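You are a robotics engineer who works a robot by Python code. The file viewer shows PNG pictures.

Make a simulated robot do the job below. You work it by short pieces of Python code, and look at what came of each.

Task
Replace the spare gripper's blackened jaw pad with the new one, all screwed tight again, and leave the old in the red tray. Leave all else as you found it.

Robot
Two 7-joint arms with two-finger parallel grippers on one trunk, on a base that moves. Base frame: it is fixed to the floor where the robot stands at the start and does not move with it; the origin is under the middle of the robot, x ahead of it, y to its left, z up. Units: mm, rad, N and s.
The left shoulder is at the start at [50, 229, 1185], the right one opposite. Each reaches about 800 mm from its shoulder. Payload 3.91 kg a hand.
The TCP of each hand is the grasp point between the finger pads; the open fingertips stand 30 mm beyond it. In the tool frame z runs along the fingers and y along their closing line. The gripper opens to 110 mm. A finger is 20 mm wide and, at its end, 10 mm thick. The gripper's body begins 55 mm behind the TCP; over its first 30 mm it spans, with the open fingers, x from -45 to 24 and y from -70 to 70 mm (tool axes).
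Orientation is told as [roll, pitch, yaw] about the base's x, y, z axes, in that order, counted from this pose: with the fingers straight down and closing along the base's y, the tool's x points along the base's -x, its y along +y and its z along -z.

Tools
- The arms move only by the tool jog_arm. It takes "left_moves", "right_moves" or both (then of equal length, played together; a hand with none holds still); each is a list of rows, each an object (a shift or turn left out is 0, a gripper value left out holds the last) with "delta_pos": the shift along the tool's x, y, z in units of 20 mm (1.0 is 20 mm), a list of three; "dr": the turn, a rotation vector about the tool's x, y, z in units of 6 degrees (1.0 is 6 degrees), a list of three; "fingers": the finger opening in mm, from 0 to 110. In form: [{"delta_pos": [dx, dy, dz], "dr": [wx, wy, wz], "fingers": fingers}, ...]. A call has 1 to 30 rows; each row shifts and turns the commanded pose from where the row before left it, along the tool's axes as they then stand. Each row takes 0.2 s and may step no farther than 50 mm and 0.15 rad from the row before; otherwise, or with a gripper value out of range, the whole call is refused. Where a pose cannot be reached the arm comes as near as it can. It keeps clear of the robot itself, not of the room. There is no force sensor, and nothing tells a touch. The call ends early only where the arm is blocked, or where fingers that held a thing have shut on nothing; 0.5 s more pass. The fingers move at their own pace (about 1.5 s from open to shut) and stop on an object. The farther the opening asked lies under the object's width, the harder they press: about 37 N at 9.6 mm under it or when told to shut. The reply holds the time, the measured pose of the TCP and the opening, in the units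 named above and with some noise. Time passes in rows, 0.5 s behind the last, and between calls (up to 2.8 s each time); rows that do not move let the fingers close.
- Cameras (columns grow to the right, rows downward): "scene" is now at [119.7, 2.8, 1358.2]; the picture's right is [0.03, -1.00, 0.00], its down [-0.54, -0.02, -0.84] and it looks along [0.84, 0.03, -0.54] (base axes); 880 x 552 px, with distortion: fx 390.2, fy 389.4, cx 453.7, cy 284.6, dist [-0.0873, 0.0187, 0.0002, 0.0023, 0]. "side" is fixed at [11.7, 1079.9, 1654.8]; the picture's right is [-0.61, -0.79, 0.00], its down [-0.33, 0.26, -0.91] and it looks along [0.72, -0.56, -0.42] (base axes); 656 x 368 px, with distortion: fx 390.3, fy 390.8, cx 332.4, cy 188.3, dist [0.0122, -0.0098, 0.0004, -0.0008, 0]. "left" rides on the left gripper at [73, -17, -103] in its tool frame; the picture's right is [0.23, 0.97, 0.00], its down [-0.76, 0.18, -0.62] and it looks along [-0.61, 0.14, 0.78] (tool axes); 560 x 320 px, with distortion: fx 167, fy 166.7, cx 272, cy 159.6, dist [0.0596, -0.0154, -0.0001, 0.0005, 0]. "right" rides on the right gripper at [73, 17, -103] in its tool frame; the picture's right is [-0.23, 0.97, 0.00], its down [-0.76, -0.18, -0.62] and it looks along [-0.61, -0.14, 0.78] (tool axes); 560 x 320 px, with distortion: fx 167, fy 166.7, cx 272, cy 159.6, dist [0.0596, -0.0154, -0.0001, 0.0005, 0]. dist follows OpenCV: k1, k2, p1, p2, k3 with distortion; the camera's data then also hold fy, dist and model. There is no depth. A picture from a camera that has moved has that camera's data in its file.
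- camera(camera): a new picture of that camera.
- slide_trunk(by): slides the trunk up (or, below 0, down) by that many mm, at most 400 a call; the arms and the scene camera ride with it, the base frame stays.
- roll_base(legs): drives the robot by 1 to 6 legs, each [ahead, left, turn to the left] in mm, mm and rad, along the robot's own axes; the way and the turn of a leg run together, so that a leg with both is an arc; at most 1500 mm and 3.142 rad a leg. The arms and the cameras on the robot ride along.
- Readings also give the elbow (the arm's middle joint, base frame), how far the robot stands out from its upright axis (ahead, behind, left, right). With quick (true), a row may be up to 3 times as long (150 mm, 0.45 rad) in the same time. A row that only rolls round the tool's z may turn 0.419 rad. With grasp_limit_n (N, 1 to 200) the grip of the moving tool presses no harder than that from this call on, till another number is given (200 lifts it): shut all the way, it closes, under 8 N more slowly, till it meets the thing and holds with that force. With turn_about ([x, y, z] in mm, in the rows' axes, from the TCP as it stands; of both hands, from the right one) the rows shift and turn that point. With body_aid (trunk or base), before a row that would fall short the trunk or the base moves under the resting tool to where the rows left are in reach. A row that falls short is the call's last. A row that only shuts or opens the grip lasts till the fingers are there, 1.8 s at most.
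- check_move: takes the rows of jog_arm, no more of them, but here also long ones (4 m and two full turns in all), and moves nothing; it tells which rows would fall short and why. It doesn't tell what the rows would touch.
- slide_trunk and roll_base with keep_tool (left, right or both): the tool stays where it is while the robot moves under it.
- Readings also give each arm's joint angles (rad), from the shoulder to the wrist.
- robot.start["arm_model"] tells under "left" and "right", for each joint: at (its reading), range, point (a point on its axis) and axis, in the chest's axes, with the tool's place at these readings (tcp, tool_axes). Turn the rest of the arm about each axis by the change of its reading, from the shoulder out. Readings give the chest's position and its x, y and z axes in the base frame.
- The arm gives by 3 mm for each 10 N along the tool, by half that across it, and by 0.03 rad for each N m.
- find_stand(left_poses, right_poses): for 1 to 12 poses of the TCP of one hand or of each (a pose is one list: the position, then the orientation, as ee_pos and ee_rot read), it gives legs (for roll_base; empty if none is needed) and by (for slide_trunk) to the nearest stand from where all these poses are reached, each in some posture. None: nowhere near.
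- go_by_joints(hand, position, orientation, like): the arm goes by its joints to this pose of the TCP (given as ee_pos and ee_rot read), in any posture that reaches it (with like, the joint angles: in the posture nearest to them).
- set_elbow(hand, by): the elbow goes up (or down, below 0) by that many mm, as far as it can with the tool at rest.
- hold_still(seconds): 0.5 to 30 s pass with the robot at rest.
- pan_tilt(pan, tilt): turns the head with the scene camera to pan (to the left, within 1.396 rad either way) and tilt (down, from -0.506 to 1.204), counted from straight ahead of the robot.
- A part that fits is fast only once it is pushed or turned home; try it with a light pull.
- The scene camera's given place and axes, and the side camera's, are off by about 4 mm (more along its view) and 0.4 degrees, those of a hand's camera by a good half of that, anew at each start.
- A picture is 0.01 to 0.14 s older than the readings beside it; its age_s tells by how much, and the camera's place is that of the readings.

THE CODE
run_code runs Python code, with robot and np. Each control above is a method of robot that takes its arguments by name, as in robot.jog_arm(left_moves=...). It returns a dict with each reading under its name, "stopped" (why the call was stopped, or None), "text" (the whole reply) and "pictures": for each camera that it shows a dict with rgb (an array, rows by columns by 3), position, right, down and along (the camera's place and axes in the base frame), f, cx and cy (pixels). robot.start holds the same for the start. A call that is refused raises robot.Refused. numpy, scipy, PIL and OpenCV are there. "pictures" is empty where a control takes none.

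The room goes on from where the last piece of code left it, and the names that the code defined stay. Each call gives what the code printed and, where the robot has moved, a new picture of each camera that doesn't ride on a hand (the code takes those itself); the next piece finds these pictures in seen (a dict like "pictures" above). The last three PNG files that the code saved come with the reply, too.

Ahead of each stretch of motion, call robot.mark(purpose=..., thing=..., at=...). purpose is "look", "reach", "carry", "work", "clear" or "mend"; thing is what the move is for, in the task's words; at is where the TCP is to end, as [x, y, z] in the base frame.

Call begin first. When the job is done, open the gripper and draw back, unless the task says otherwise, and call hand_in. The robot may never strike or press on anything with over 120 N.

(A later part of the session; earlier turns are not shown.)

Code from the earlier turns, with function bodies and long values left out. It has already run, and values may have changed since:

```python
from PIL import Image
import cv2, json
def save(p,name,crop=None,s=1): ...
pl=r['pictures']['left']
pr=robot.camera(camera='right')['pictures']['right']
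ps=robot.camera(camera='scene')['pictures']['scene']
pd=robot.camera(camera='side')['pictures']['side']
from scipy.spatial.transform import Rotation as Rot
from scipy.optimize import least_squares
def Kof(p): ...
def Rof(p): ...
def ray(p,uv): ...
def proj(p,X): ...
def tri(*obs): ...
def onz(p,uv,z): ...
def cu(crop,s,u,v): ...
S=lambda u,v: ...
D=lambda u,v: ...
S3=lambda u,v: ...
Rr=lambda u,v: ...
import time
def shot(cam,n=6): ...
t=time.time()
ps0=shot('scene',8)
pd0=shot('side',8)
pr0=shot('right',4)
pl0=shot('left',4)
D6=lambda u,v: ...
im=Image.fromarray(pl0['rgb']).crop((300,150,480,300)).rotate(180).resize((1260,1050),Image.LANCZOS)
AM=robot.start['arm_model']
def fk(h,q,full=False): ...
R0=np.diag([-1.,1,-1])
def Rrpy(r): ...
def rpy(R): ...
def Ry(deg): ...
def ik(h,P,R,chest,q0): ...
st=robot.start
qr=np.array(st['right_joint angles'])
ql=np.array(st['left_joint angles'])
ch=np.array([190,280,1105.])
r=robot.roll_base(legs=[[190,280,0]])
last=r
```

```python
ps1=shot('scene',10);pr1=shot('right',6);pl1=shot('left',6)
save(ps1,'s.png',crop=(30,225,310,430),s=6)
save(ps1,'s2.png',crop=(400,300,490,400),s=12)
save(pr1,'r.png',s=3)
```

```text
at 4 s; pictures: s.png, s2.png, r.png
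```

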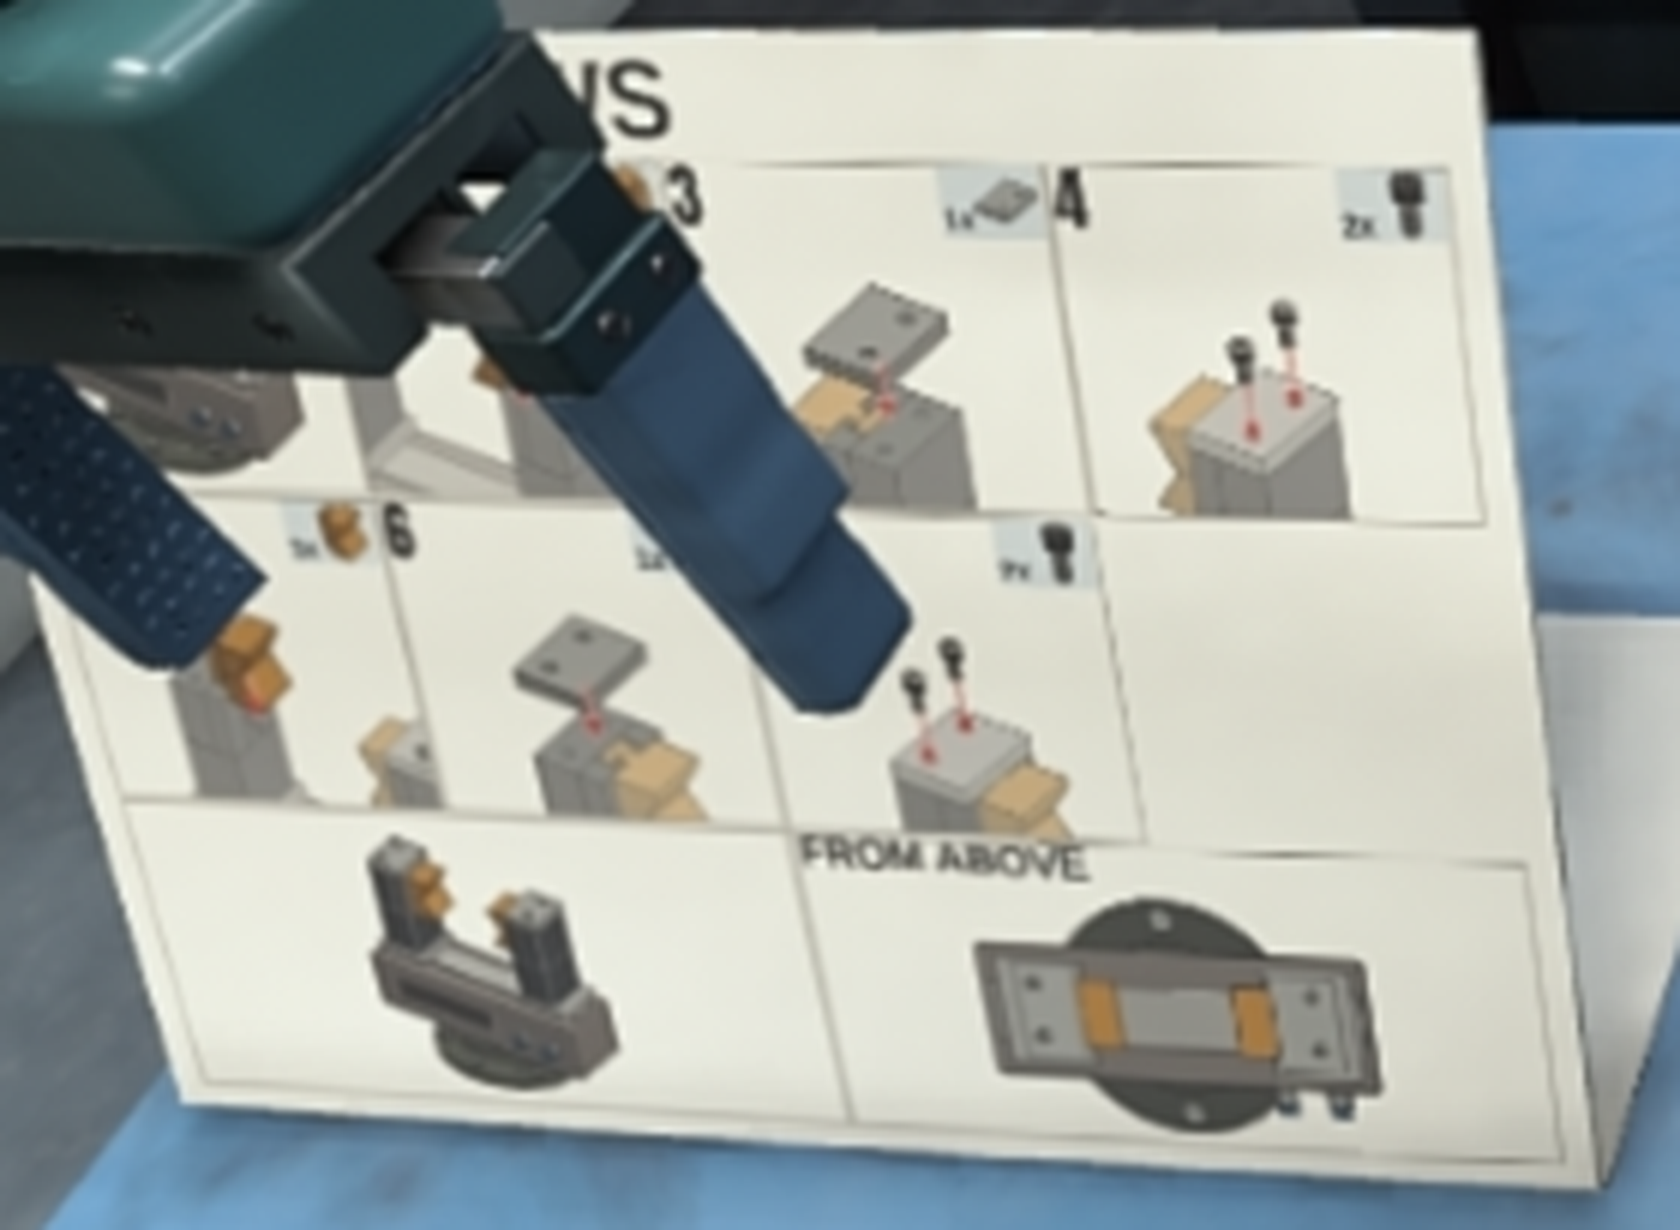

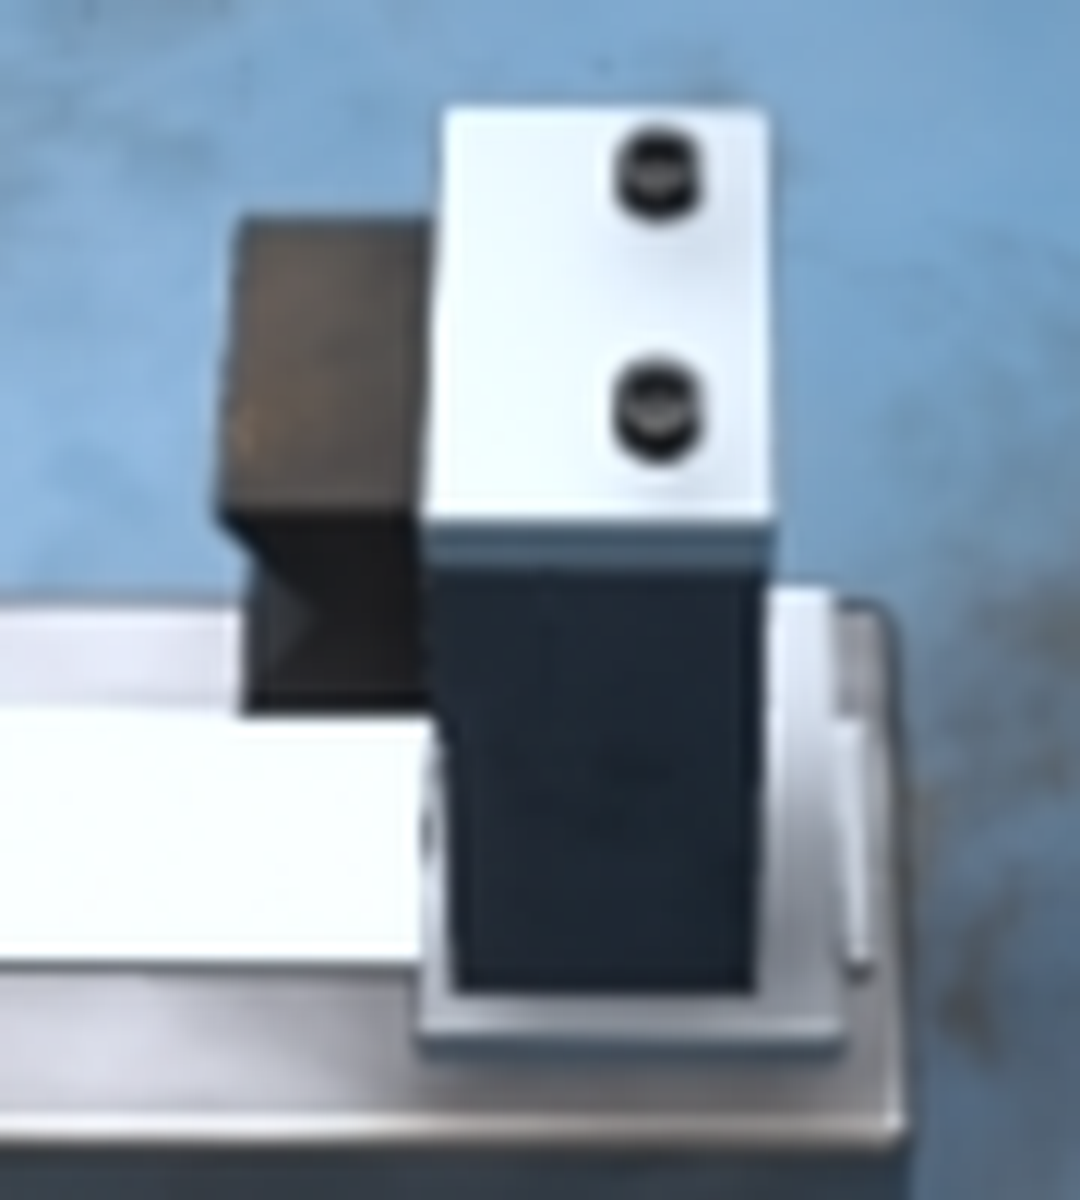

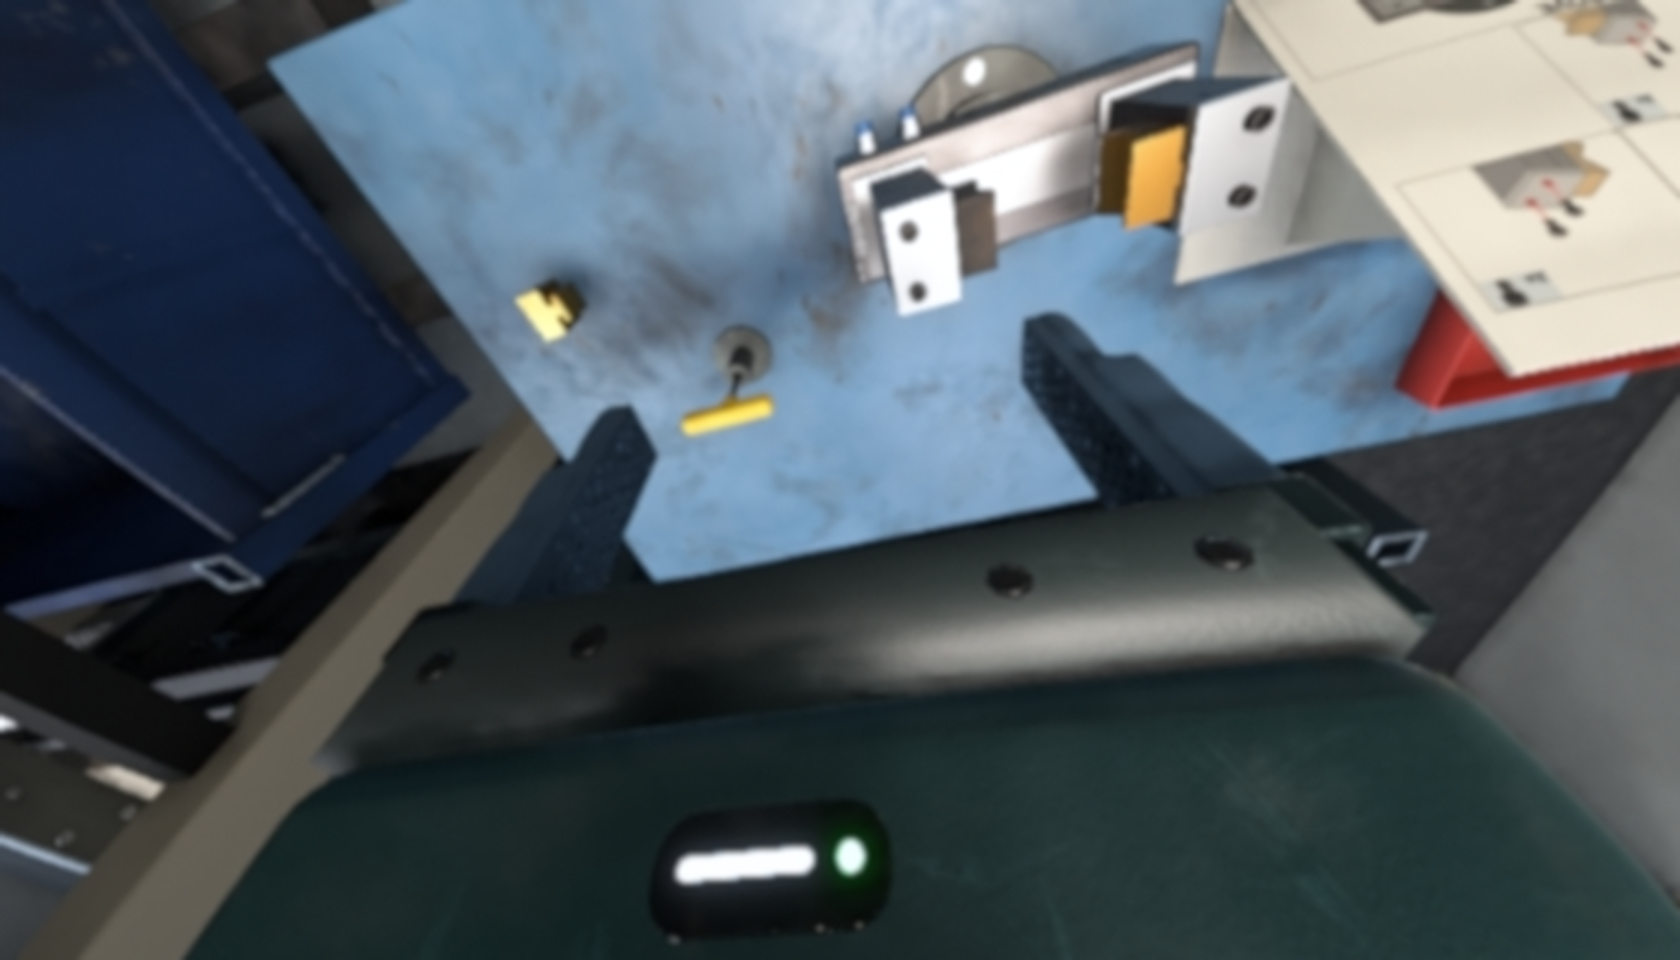

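```python
from PIL import ImageDraw
def zoom(p,crop,s,pts=None,lines=None,gam=1.0):
    a=p['fl'] if 'fl' in p else p['rgb'].astype(np.float32)
    a=255*(np.clip(a,0,255)/255)**gam
    a=a[crop[1]:crop[3],crop[0]:crop[2]].astype(np.float32)
    a=cv2.resize(a,None,fx=s,fy=s,interpolation=cv2.INTER_CUBIC)
    im=Image.fromarray(np.clip(a,0,255).astype(np.uint8));d=ImageDraw.Draw(im)
    T=lambda uv:((uv[0]-crop[0]+.5)*s-.5,(uv[1]-crop[1]+.5)*s-.5)
    if pts is not None:
        for uv in pts:
            x,y=T(uv);d.line([x-6,y,x+6,y],fill=(255,0,0));d.line([x,y-6,x,y+6],fill=(255,0,0))
    if lines is not None:
        for L in lines:d.line([T(u) for u in L],fill=(255,0,255))
    return im
def hcat(ims):
    W=sum(i.width for i in ims);H=max(i.height for i in ims);o=Image.new('RGB',(W,H));x=0
    for i in ims:o.paste(i,(x,0));x+=i.width
    return o
for i in range(3):
    p=robot.camera(camera='right')['pictures']['right'];print(p['position'],p['along'])
hcat([zoom(ps1,(520,290,590,370),10),zoom(ps1,(610,350,680,430),10)]).save('a.png')
hcat([zoom(pr1,(210,90,280,160),10),zoom(pr1,(150,70,220,140),10)]).save('b.png')
zoom(pr1,(280,15,440,115),10).save('c.png')
```

```text
[ 530.   268.3 1245.4] [ 0.608 -0.136 -0.782]
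[ 530.   268.3 1245.4] [ 0.608 -0.136 -0.782]
[ 530.   268.3 1245.4] [ 0.608 -0.136 -0.782]
at 4 s; pictures: a.png, b.png, c.png
```

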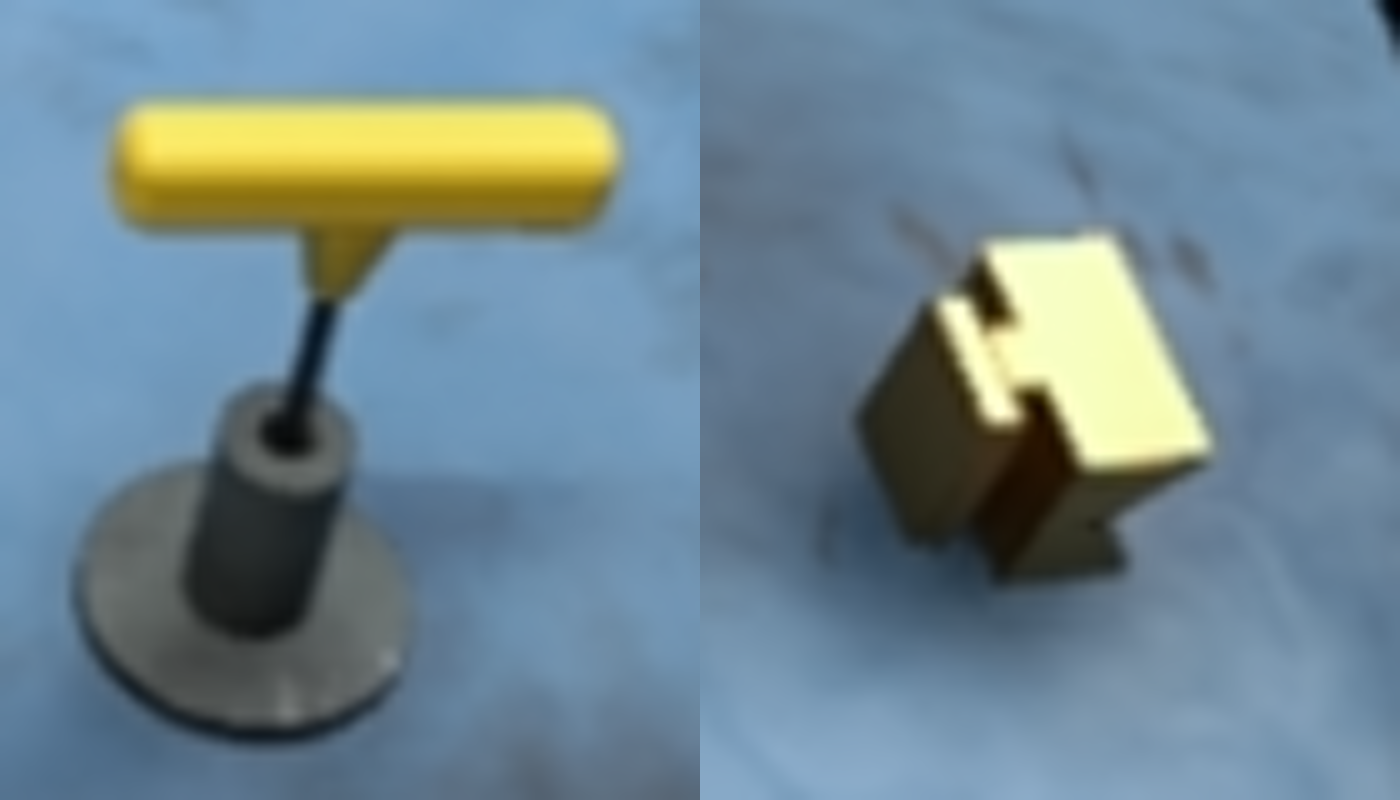

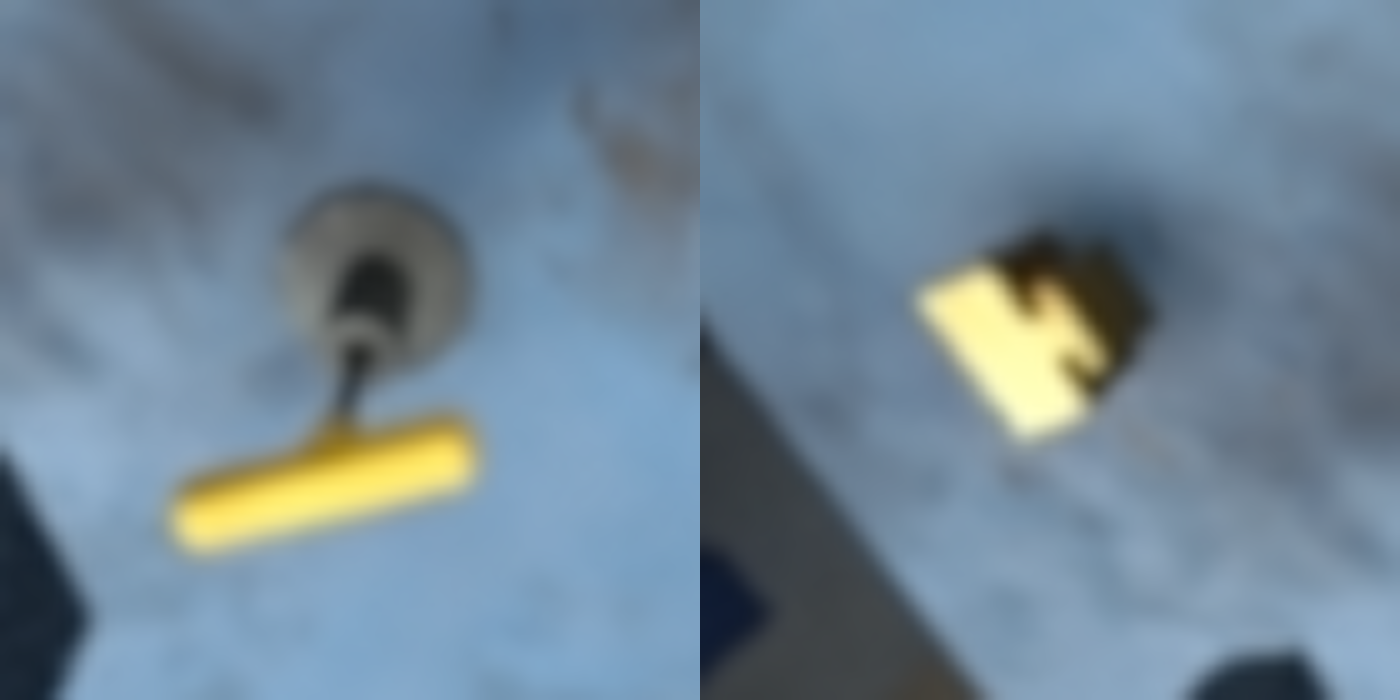

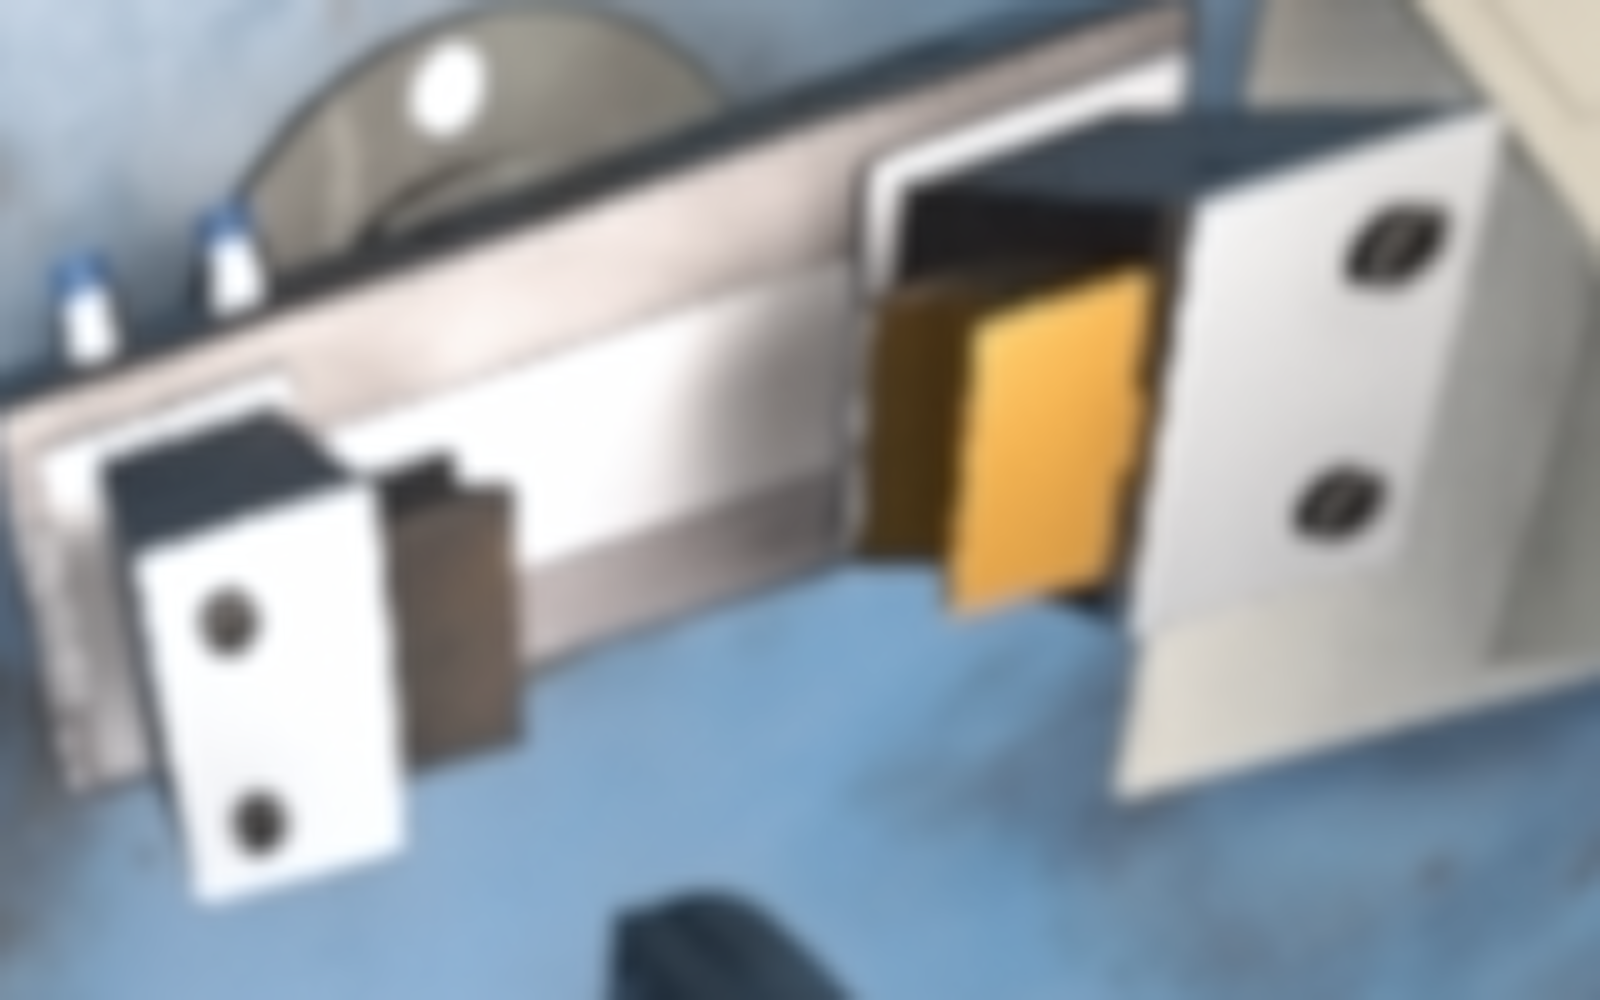

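```python
V={'s0':('scene',ps0),'d0':('side',pd0),'r0':('right',pr0),'s1':('scene',ps1),'r1':('right',pr1)}
OBS=[]
def add(v,crop,s,dx=0,sig=0.25,**k):
    for n,(u,w) in k.items(): OBS.append((v,n,np.array(cu(crop,s,u-dx,w)),sig))
add('s0',(170,300),8,Ln=(165,257),Lf=(241,163),Rn=(894,255),Rf=(944,160),bolt=(693,995))
add('s0',(170,300),8,sig=.4,PnL=(768,312),PnR=(941,312),PfR=(1019,139),PfL=(862,140),OnL=(686,316),OfL=(756,196))
add('d0',(340,230),8,Ln=(324,510),Lf=(256,464),Rn=(615,324),Rf=(546,286),bolt=(529,873),key=(613,198))
add('r0',(380,50),7,Rn=(571,634),Rf=(528,722),Lf=(1208,589),bolt=(435,217))
add('s1',(400,300),12,Rn=(659,410),Rf=(659,173),PnL=(423,521),PnR=(774,519),PfR=(769,108),PfL=(444,108),OnL=(218,510),OfL=(241,217))
add('r1',(280,15),10,Rn=(229,623),Rf=(259,823),Ln=(1396,246),Lf=(1339,505),bolt=(447,89))
add('r1',(280,15),10,sig=.4,PnR=(136,560),PnL=(372,482),PfL=(403,846),PfR=(200,905),OnL=(513,485),OfL=(523,743))
add('s0',(360,305),10,key=(312,193),hold=(340,457),hbase=(358,617),cone=(323,316))
add('s0',(360,305),10,sig=.4,NfL=(1009,751),NfR=(1118,745),NnR=(1149,906),NnL=(1031,913))
add('s1',(520,290),10,key=(367,165),hold=(288,437),hbase=(245,594),cone=(325,297))
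add('s1',(610,350),10,dx=700,sig=.4,NfL=(983,243),NfR=(1110,234),NnR=(1213,453),NnL=(1084,469))
add('r1',(210,90),10,key=(324,484),hold=(360,349),hbase=(377,281))
add('r1',(150,70),10,dx=700,sig=.5,NnR=(917,294),NnL=(985,262),NfL=(1088,412),NfR=(1023,443))
def corr(p,c):
    q=dict(p);R=Rof(p);q['position']=np.array(p['position'])+R.T@c[:3]
    M=Rot.from_rotvec(c[3:]).as_matrix().T@R;q['right'],q['down'],q['along']=M;return q
CAMS=['scene','side','left','right'];CS={'scene':[3,3,5,.005,.005,.005],'side':[3,3,5,.005,.005,.005],'left':[1.7,1.7,2.8,.003,.003,.003],'right':[1.7,1.7,2.8,.003,.003,.003]}
VS=np.array([.5,.5,.5,.001,.001,.001])
CC={c:np.zeros(6) for c in CAMS};PT={};VC={}
def bundle(verbose=True):
    names=sorted({o[1] for o in OBS});vs=list(V)
    names=[n for n in names if sum(o[1]==n for o in OBS)>1]
    for n in names:
        if n not in PT: PT[n]=tri(*[(V[o[0]][1],o[2]) for o in OBS if o[1]==n])[0]
    nc=len(CAMS)*6;nv=len(vs)*6
    ob={v:[o for o in OBS if o[0]==v and o[1] in names] for v in vs}
    def un(x):
        return {c:x[6*i:6*i+6]*CS[c] for i,c in enumerate(CAMS)},{v:x[nc+6*i:nc+6*i+6]*VS for i,v in enumerate(vs)},{n:x[nc+nv+3*i:nc+nv+3*i+3] for i,n in enumerate(names)}
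    def f(x):
        cc,vc,pt=un(x);r=[x[:nc+nv]]
        for v in vs:
            if not ob[v]: continue
            p=corr(corr(V[v][1],cc[V[v][0]]),vc[v])
            r.append(((proj(p,[pt[o[1]] for o in ob[v]])-np.array([o[2] for o in ob[v]]))/np.array([[o[3]] for o in ob[v]])).ravel())
        return np.concatenate(r)
    s=least_squares(f,np.r_[np.zeros(nc+nv),np.concatenate([PT[n] for n in names])])
    cc,vc,pt=un(s.x);CC.update(cc);VC.update(vc);PT.update(pt)
    sd=np.sqrt(np.diag(np.linalg.inv(s.jac.T@s.jac)))
    if verbose:
        print('rms',np.sqrt(np.mean(s.fun[nc+nv:]**2)))
        for c in CAMS:print(c,cc[c][:3],cc[c][3:]*1000)
        for i,n in enumerate(names):print(n,pt[n].round(1),sd[nc+nv+3*i:nc+nv+3*i+3].round(1))
def view(v): return corr(corr(V[v][1],CC[V[v][0]]),VC.get(v,np.zeros(6)))
bundle()
p=view('s1')
for uv in [(112,165),(620,160)]: print(onz(p,cu((520,290),10,*uv),PT['key'][2]))
for uv in [(160,100),(580,101),(160,232),(570,228)]: print(onz(p,cu((520,290),10,*uv),PT['key'][2]))
p=view('r1')
for uv in [(170,521),(479,447)]: print(onz(p,cu((210,90),10,*uv),PT['key'][2]))
```

```text
rms 0.41859048160835793
scene [-0.235 -1.154  3.727] [ 1.27  -1.99  -1.123]
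side [1.027 0.246 0.335] [0.896 5.634 1.778]
left [0. 0. 0.] [-0. -0.  0.]
right [ 0.039 -0.355 -0.961] [0.148 1.274 0.073]
Lf [624.5 461.2 958.5] [2.  1.7 2.3]
Ln [592.6 459.4 958.5] [2.  1.7 2.3]
NfL [658.3   8.4 801.8] [2.5 2.2 2.7]
NfR [661.3 -13.1 801.4] [2.5 2.2 2.7]
NnL [617.2   3.5 802.2] [2.4 2.1 2.6]
NnR [621.2 -18.4 801. ] [2.4 2.2 2.7]
OfL [634.6 349.8 945.9] [2.2 1.7 2.5]
OnL [595.6 347.7 944.7] [2.1 1.7 2.4]
PfL [644.4 327.9 954.4] [2.2 1.7 2.5]
PfR [646.1 292.5 955. ] [2.2 1.7 2.4]
PnL [589.  325.1 953. ] [2.  1.7 2.4]
PnR [591.6 289.4 952.7] [2.  1.7 2.3]
Rf [633.4 303.7 957.9] [2.  1.7 2.2]
Rn [601.5 301.8 958. ] [2.  1.7 2.2]
bolt [555.6 378.5 775.5] [2.2 1.8 2.6]
cone [725.9 148.6 849.8] [2.5 1.9 2.6]
hbase [725.5 148.3 767.3] [2.5 2.  2.8]
hold [725.6 148.4 812.5] [2.4 2.  2.7]
key [726.7 147.6 881.3] [2.3 1.9 2.5]
[723.994 188.14  881.254]
[729.817 106.767 881.254]
[738.691 179.282 881.254]
[742.502 111.095 881.254]
[710.225 181.742 881.254]
[714.769 117.159 881.254]
[729.252 105.445 881.254]
[725.637 188.299 881.254]
at 4 s; pictures: none, as the robot has not moved
```

```python
CMD={};LOG=[]
def meas(r,h): return np.array(r[h+'_ee_pos'],float),Rrpy(r[h+'_ee_rot'])
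def report(r,hs=('left','right')):
    global last
    last=r
    if r['stopped']: print('STOPPED',r['stopped'],r['text'][:400])
    for h in hs:
        P,R=meas(r,h);c=CMD[h]
        e=P-c[0];er=Rot.from_matrix(R@c[1].T).as_rotvec()*1000
        LOG.append((h,c[0].copy(),c[1].copy(),e,er))
        print(f"t={r['time_s']} {h} cmd",c[0].round(2),'yaw %.1f'%np.degrees(rpy(c[1])[2]),'err',e.round(1),er.round(0),'open',r[h+'_opening'],'q',np.array(r[h+'_joint angles']),'chest z',r['chest position'][2])
def seg(A,P=None,rv=None,n=None,f=None,ease=True,vmax=40.,wmax=0.14):
    """poses from A=(P,R,..) to P, turned by the base-frame rotation vector rv"""
    P0,Ra=A[0],A[1];P=P0 if P is None else np.array(P,float);rv=np.zeros(3) if rv is None else np.array(rv,float)
    m=max(np.linalg.norm(P-P0)/vmax,np.linalg.norm(rv)/wmax)
    if n is None: n=max(1,int(np.ceil(m+(1 if ease else 0))))
    w=np.ones(n)
    if ease and n>2: w[0]=w[-1]=.5
    s=np.cumsum(w)/w.sum()
    return [(P0+(P-P0)*t,Rot.from_rotvec(rv*t).as_matrix()@Ra,f) for t in s]
def rvto(Ra,Rb): return Rot.from_matrix(Rb@Ra.T).as_rotvec()
def curve(A,pts,rv=None,n=None,f=None,vmax=40.,wmax=0.14,rs=(0,1)):
    """Bezier through control points pts, turning by rv over the share rs of the way"""
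    from math import comb
    C=np.array([A[0]]+[np.array(p,float) for p in pts]);k=len(C)-1;t=np.linspace(0,1,400)
    B=sum(comb(k,i)*((1-t)**(k-i)*t**i)[:,None]*C[i] for i in range(k+1))
    L=np.r_[0,np.cumsum(np.linalg.norm(np.diff(B,axis=0),axis=1))];rv=np.zeros(3) if rv is None else np.array(rv,float)
    if n is None: n=int(np.ceil(max(L[-1]/vmax,np.linalg.norm(rv)/wmax/(rs[1]-rs[0]))+1))
    w=np.ones(n);w[0]=w[-1]=.5;s=np.cumsum(w)/w.sum()
    return [(np.array([np.interp(u*L[-1],L,B[:,j]) for j in range(3)]),Rot.from_rotvec(rv*np.clip((u-rs[0])/(rs[1]-rs[0]),0,1)).as_matrix()@A[1],f) for u in s]
def torows(A,poses):
    rows=[];P,R=A[0],A[1]
    for Q,S_,f in poses:
        row={'delta_pos':[float(x) for x in R.T@(Q-P)/20],'dr':[float(x) for x in np.degrees(Rot.from_matrix(R.T@S_).as_rotvec())/6]}
        for k in ('delta_pos','dr'): row[k]=[0. if abs(x)<1e-9 else x for x in row[k]]
        if f is not None: row['fingers']=float(f)
        rows.append(row);P,R=Q,S_
    return rows
def go(left=None,right=None,check=False,**kw):
    D={h:list(p) for h,p in(('left',left),('right',right)) if p}
    n=max(len(p) for p in D.values())
    for h in D: D[h]+= [D[h][-1]]*(n-len(D[h]))
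    if check:
        print(n,robot.check_move(**{h+'_moves':torows(CMD[h],D[h][:30]) for h in D})['text']);return
    for i in range(0,n,30):
        r=robot.jog_arm(**{h+'_moves':torows(CMD[h],D[h][i:i+30]) for h in D},**kw)
        for h in D: CMD[h]=D[h][min(i+30,n)-1][:2]
        report(r,list(D))
        if r['stopped']: break
    return r
robot.mark(purpose='reach',thing='hex key',at=[726.7,147.6,896])
r=robot.slide_trunk(by=-100);print(r['text'])
for h in('left','right'):
    CMD[h]=((meas(r,h)[0]+meas(last,h)[0]-[0,0,100])/2,Rrpy([0,0,0.008]))
path=curve(CMD['right'],[(700,170,1045),(726.7,147.6,1010),(726.7,147.6,945)],rv=rvto(CMD['right'][1],Ry(-86.6)),f=45)
go(right=path,check=True)
r=go(right=path);print(r['text'],r['pictures'].keys())
ps2=shot('scene',8);pr2=shot('right',6)
save(pr2,'r.png',s=3)
```

```text
time_s: 5.8
left_ee_pos: [499.2, 613.5, 992.0]
left_ee_rot: [0.0, -0.002, 0.009]
left_opening: 110.0
left_joint angles: [-0.094, 1.908, 0.304, 2.244, -1.185, 1.513, -2.412]
left_elbow: [259.3, 798.4, 1192.2]
right_ee_pos: [601.3, 251.3, 1043.4]
right_ee_rot: [0.004, -0.002, 0.009]
right_opening: 110.1
right_joint angles: [1.806, 0.333, -1.386, 1.66, -1.319, 1.805, -1.763]
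right_elbow: [526.3, -29.7, 1159.2]
trunk travel left (down, up): [-305.0, 198.0]
robot x, y, heading: [182.7, 280.6, 0.01]
stands out: [460.0, 295.0, 592.0, 372.0]
chest position: [186.2, 277.8, 1085.4]
chest axes: [[1.0, 0.008, 0.0001], [-0.008, 1.0, 0.0], [-0.0001, 0.0, 1.0]]
head pan, tilt: [0.051, 0.778]
12 every row is in reach
t=8.6 right cmd [726.7 147.6 945. ] yaw -86.6 err [ 0.6  2.  -0.3] [ 3.  0. -7.] open 45.6 q [ 1.719  0.473 -1.646  1.358 -1.438  1.59  -0.735] chest z 1085.3
time_s: 8.6
left_ee_pos: [500.4, 614.0, 991.1]
left_ee_rot: [0.0, 0.0, 0.009]
left_opening: 110.0
left_joint angles: [-0.094, 1.908, 0.304, 2.243, -1.183, 1.515, -2.412]
left_elbow: [262.5, 800.6, 1191.5]
right_ee_pos: [727.3, 149.6, 944.7]
right_ee_rot: [0.0, 0.003, -1.518]
right_opening: 45.6
right_joint angles: [1.719, 0.473, -1.646, 1.358, -1.438, 1.59, -0.735]
right_elbow: [520.9, -74.0, 1124.1]
right joints allow a turn about the tool's z of: [4.014, -2.269]
trunk travel left (down, up): [-305.0, 198.0]
robot x, y, heading: [182.7, 280.6, 0.01]
stands out: [595.0, 295.0, 592.0, 417.0]
chest position: [187.0, 278.5, 1085.3]
chest axes: [[1.0, 0.008, 0.0], [-0.008, 1.0, 0.0001], [0.0, -0.0001, 1.0]]
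head pan, tilt: [0.051, 0.778] dict_keys([])
at 9 s; pictures: scene, side, r.png
```

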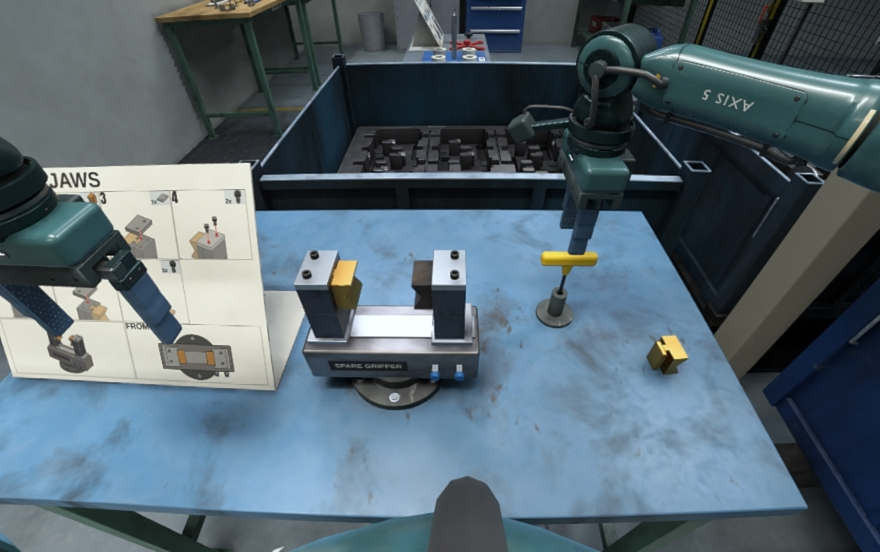

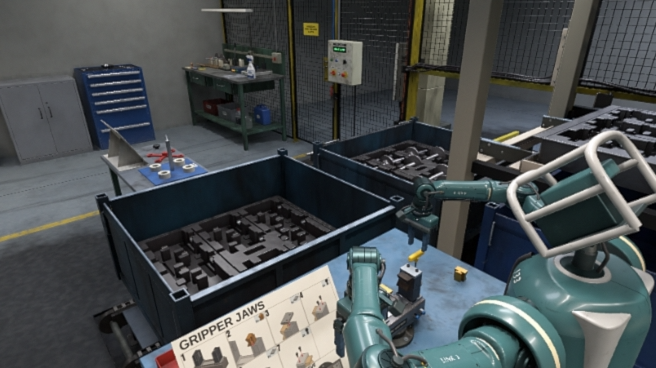

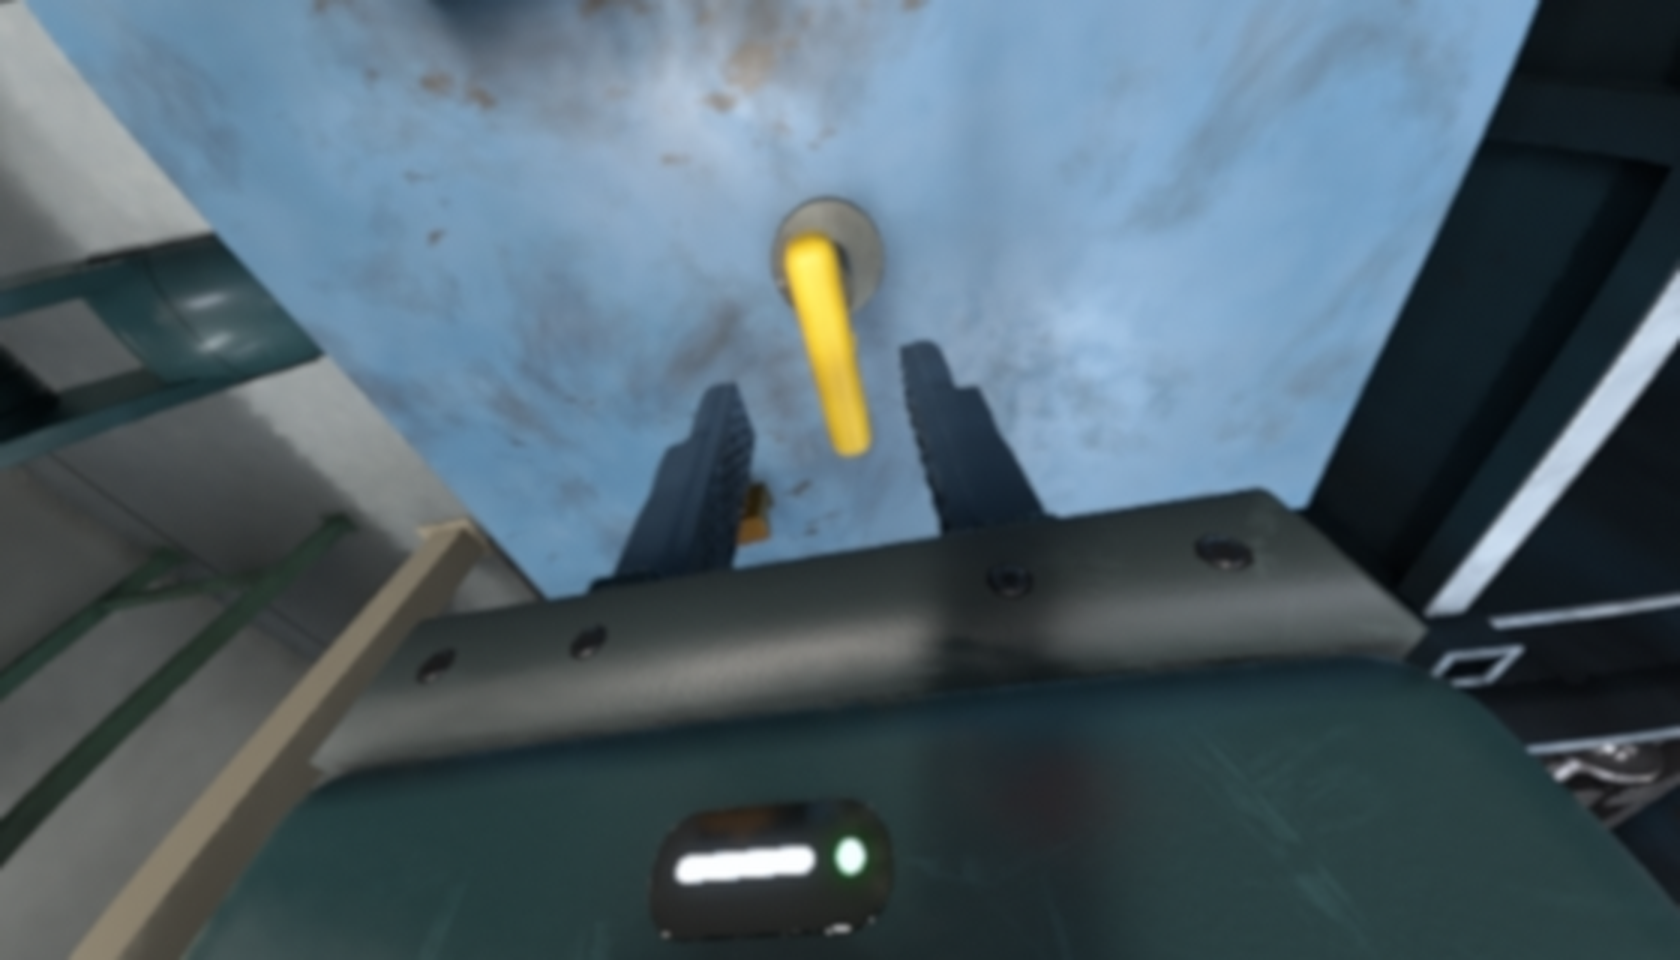

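```python
V['s2']=('scene',ps2);V['r2']=('right',pr2)
def boxlines(c,R,half):
    c=np.array(c,float);L=[]
    for ax in range(3):
        o=[i for i in range(3) if i!=ax]
        for a in(-1,1):
            for b in(-1,1):
                v=np.zeros((2,3));v[:,ax]=[-1,1];v[:,o[0]]=a;v[:,o[1]]=b;L.append(c+(v*half)@R.T)
    return L
def fingers(P,R,op): return sum([boxlines(P+R@np.array([0,s*(op/2+5),15]),R,[10,5,15]) for s in(-1,1)],[])
def circ(c,r,R=np.eye(3),n=24):
    t=np.linspace(0,2*np.pi,n+1);return np.array(c)+np.c_[r*np.cos(t),r*np.sin(t),0*t]@R.T
Rz=lambda d:Rot.from_euler('z',d,degrees=True).as_matrix()
def ov(p,crop,s,L=(),X=None,gam=1.): return zoom(p,crop,s,pts=None if X is None else proj(p,X),lines=[proj(p,l) for l in L],gam=gam)
P,R=meas(last,'right')
L=fingers(P,R,45.6)+boxlines(PT['key'],Rz(3.4),[7,40,8])+[circ(PT['hbase'],30)]
hcat([ov(view('s2'),(525,200,615,335),8,L),ov(view('r2'),(220,55,330,170),8,L)]).save('a.png')
zoom(ps2,(285,240,485,345),8).save('b.png')
hcat([zoom(ps2,(400,240,480,320),12),zoom(ps2,(640,325,700,385),12)]).save('c.png')
```

```text
at 9 s; pictures: a.png, b.png, c.png
```

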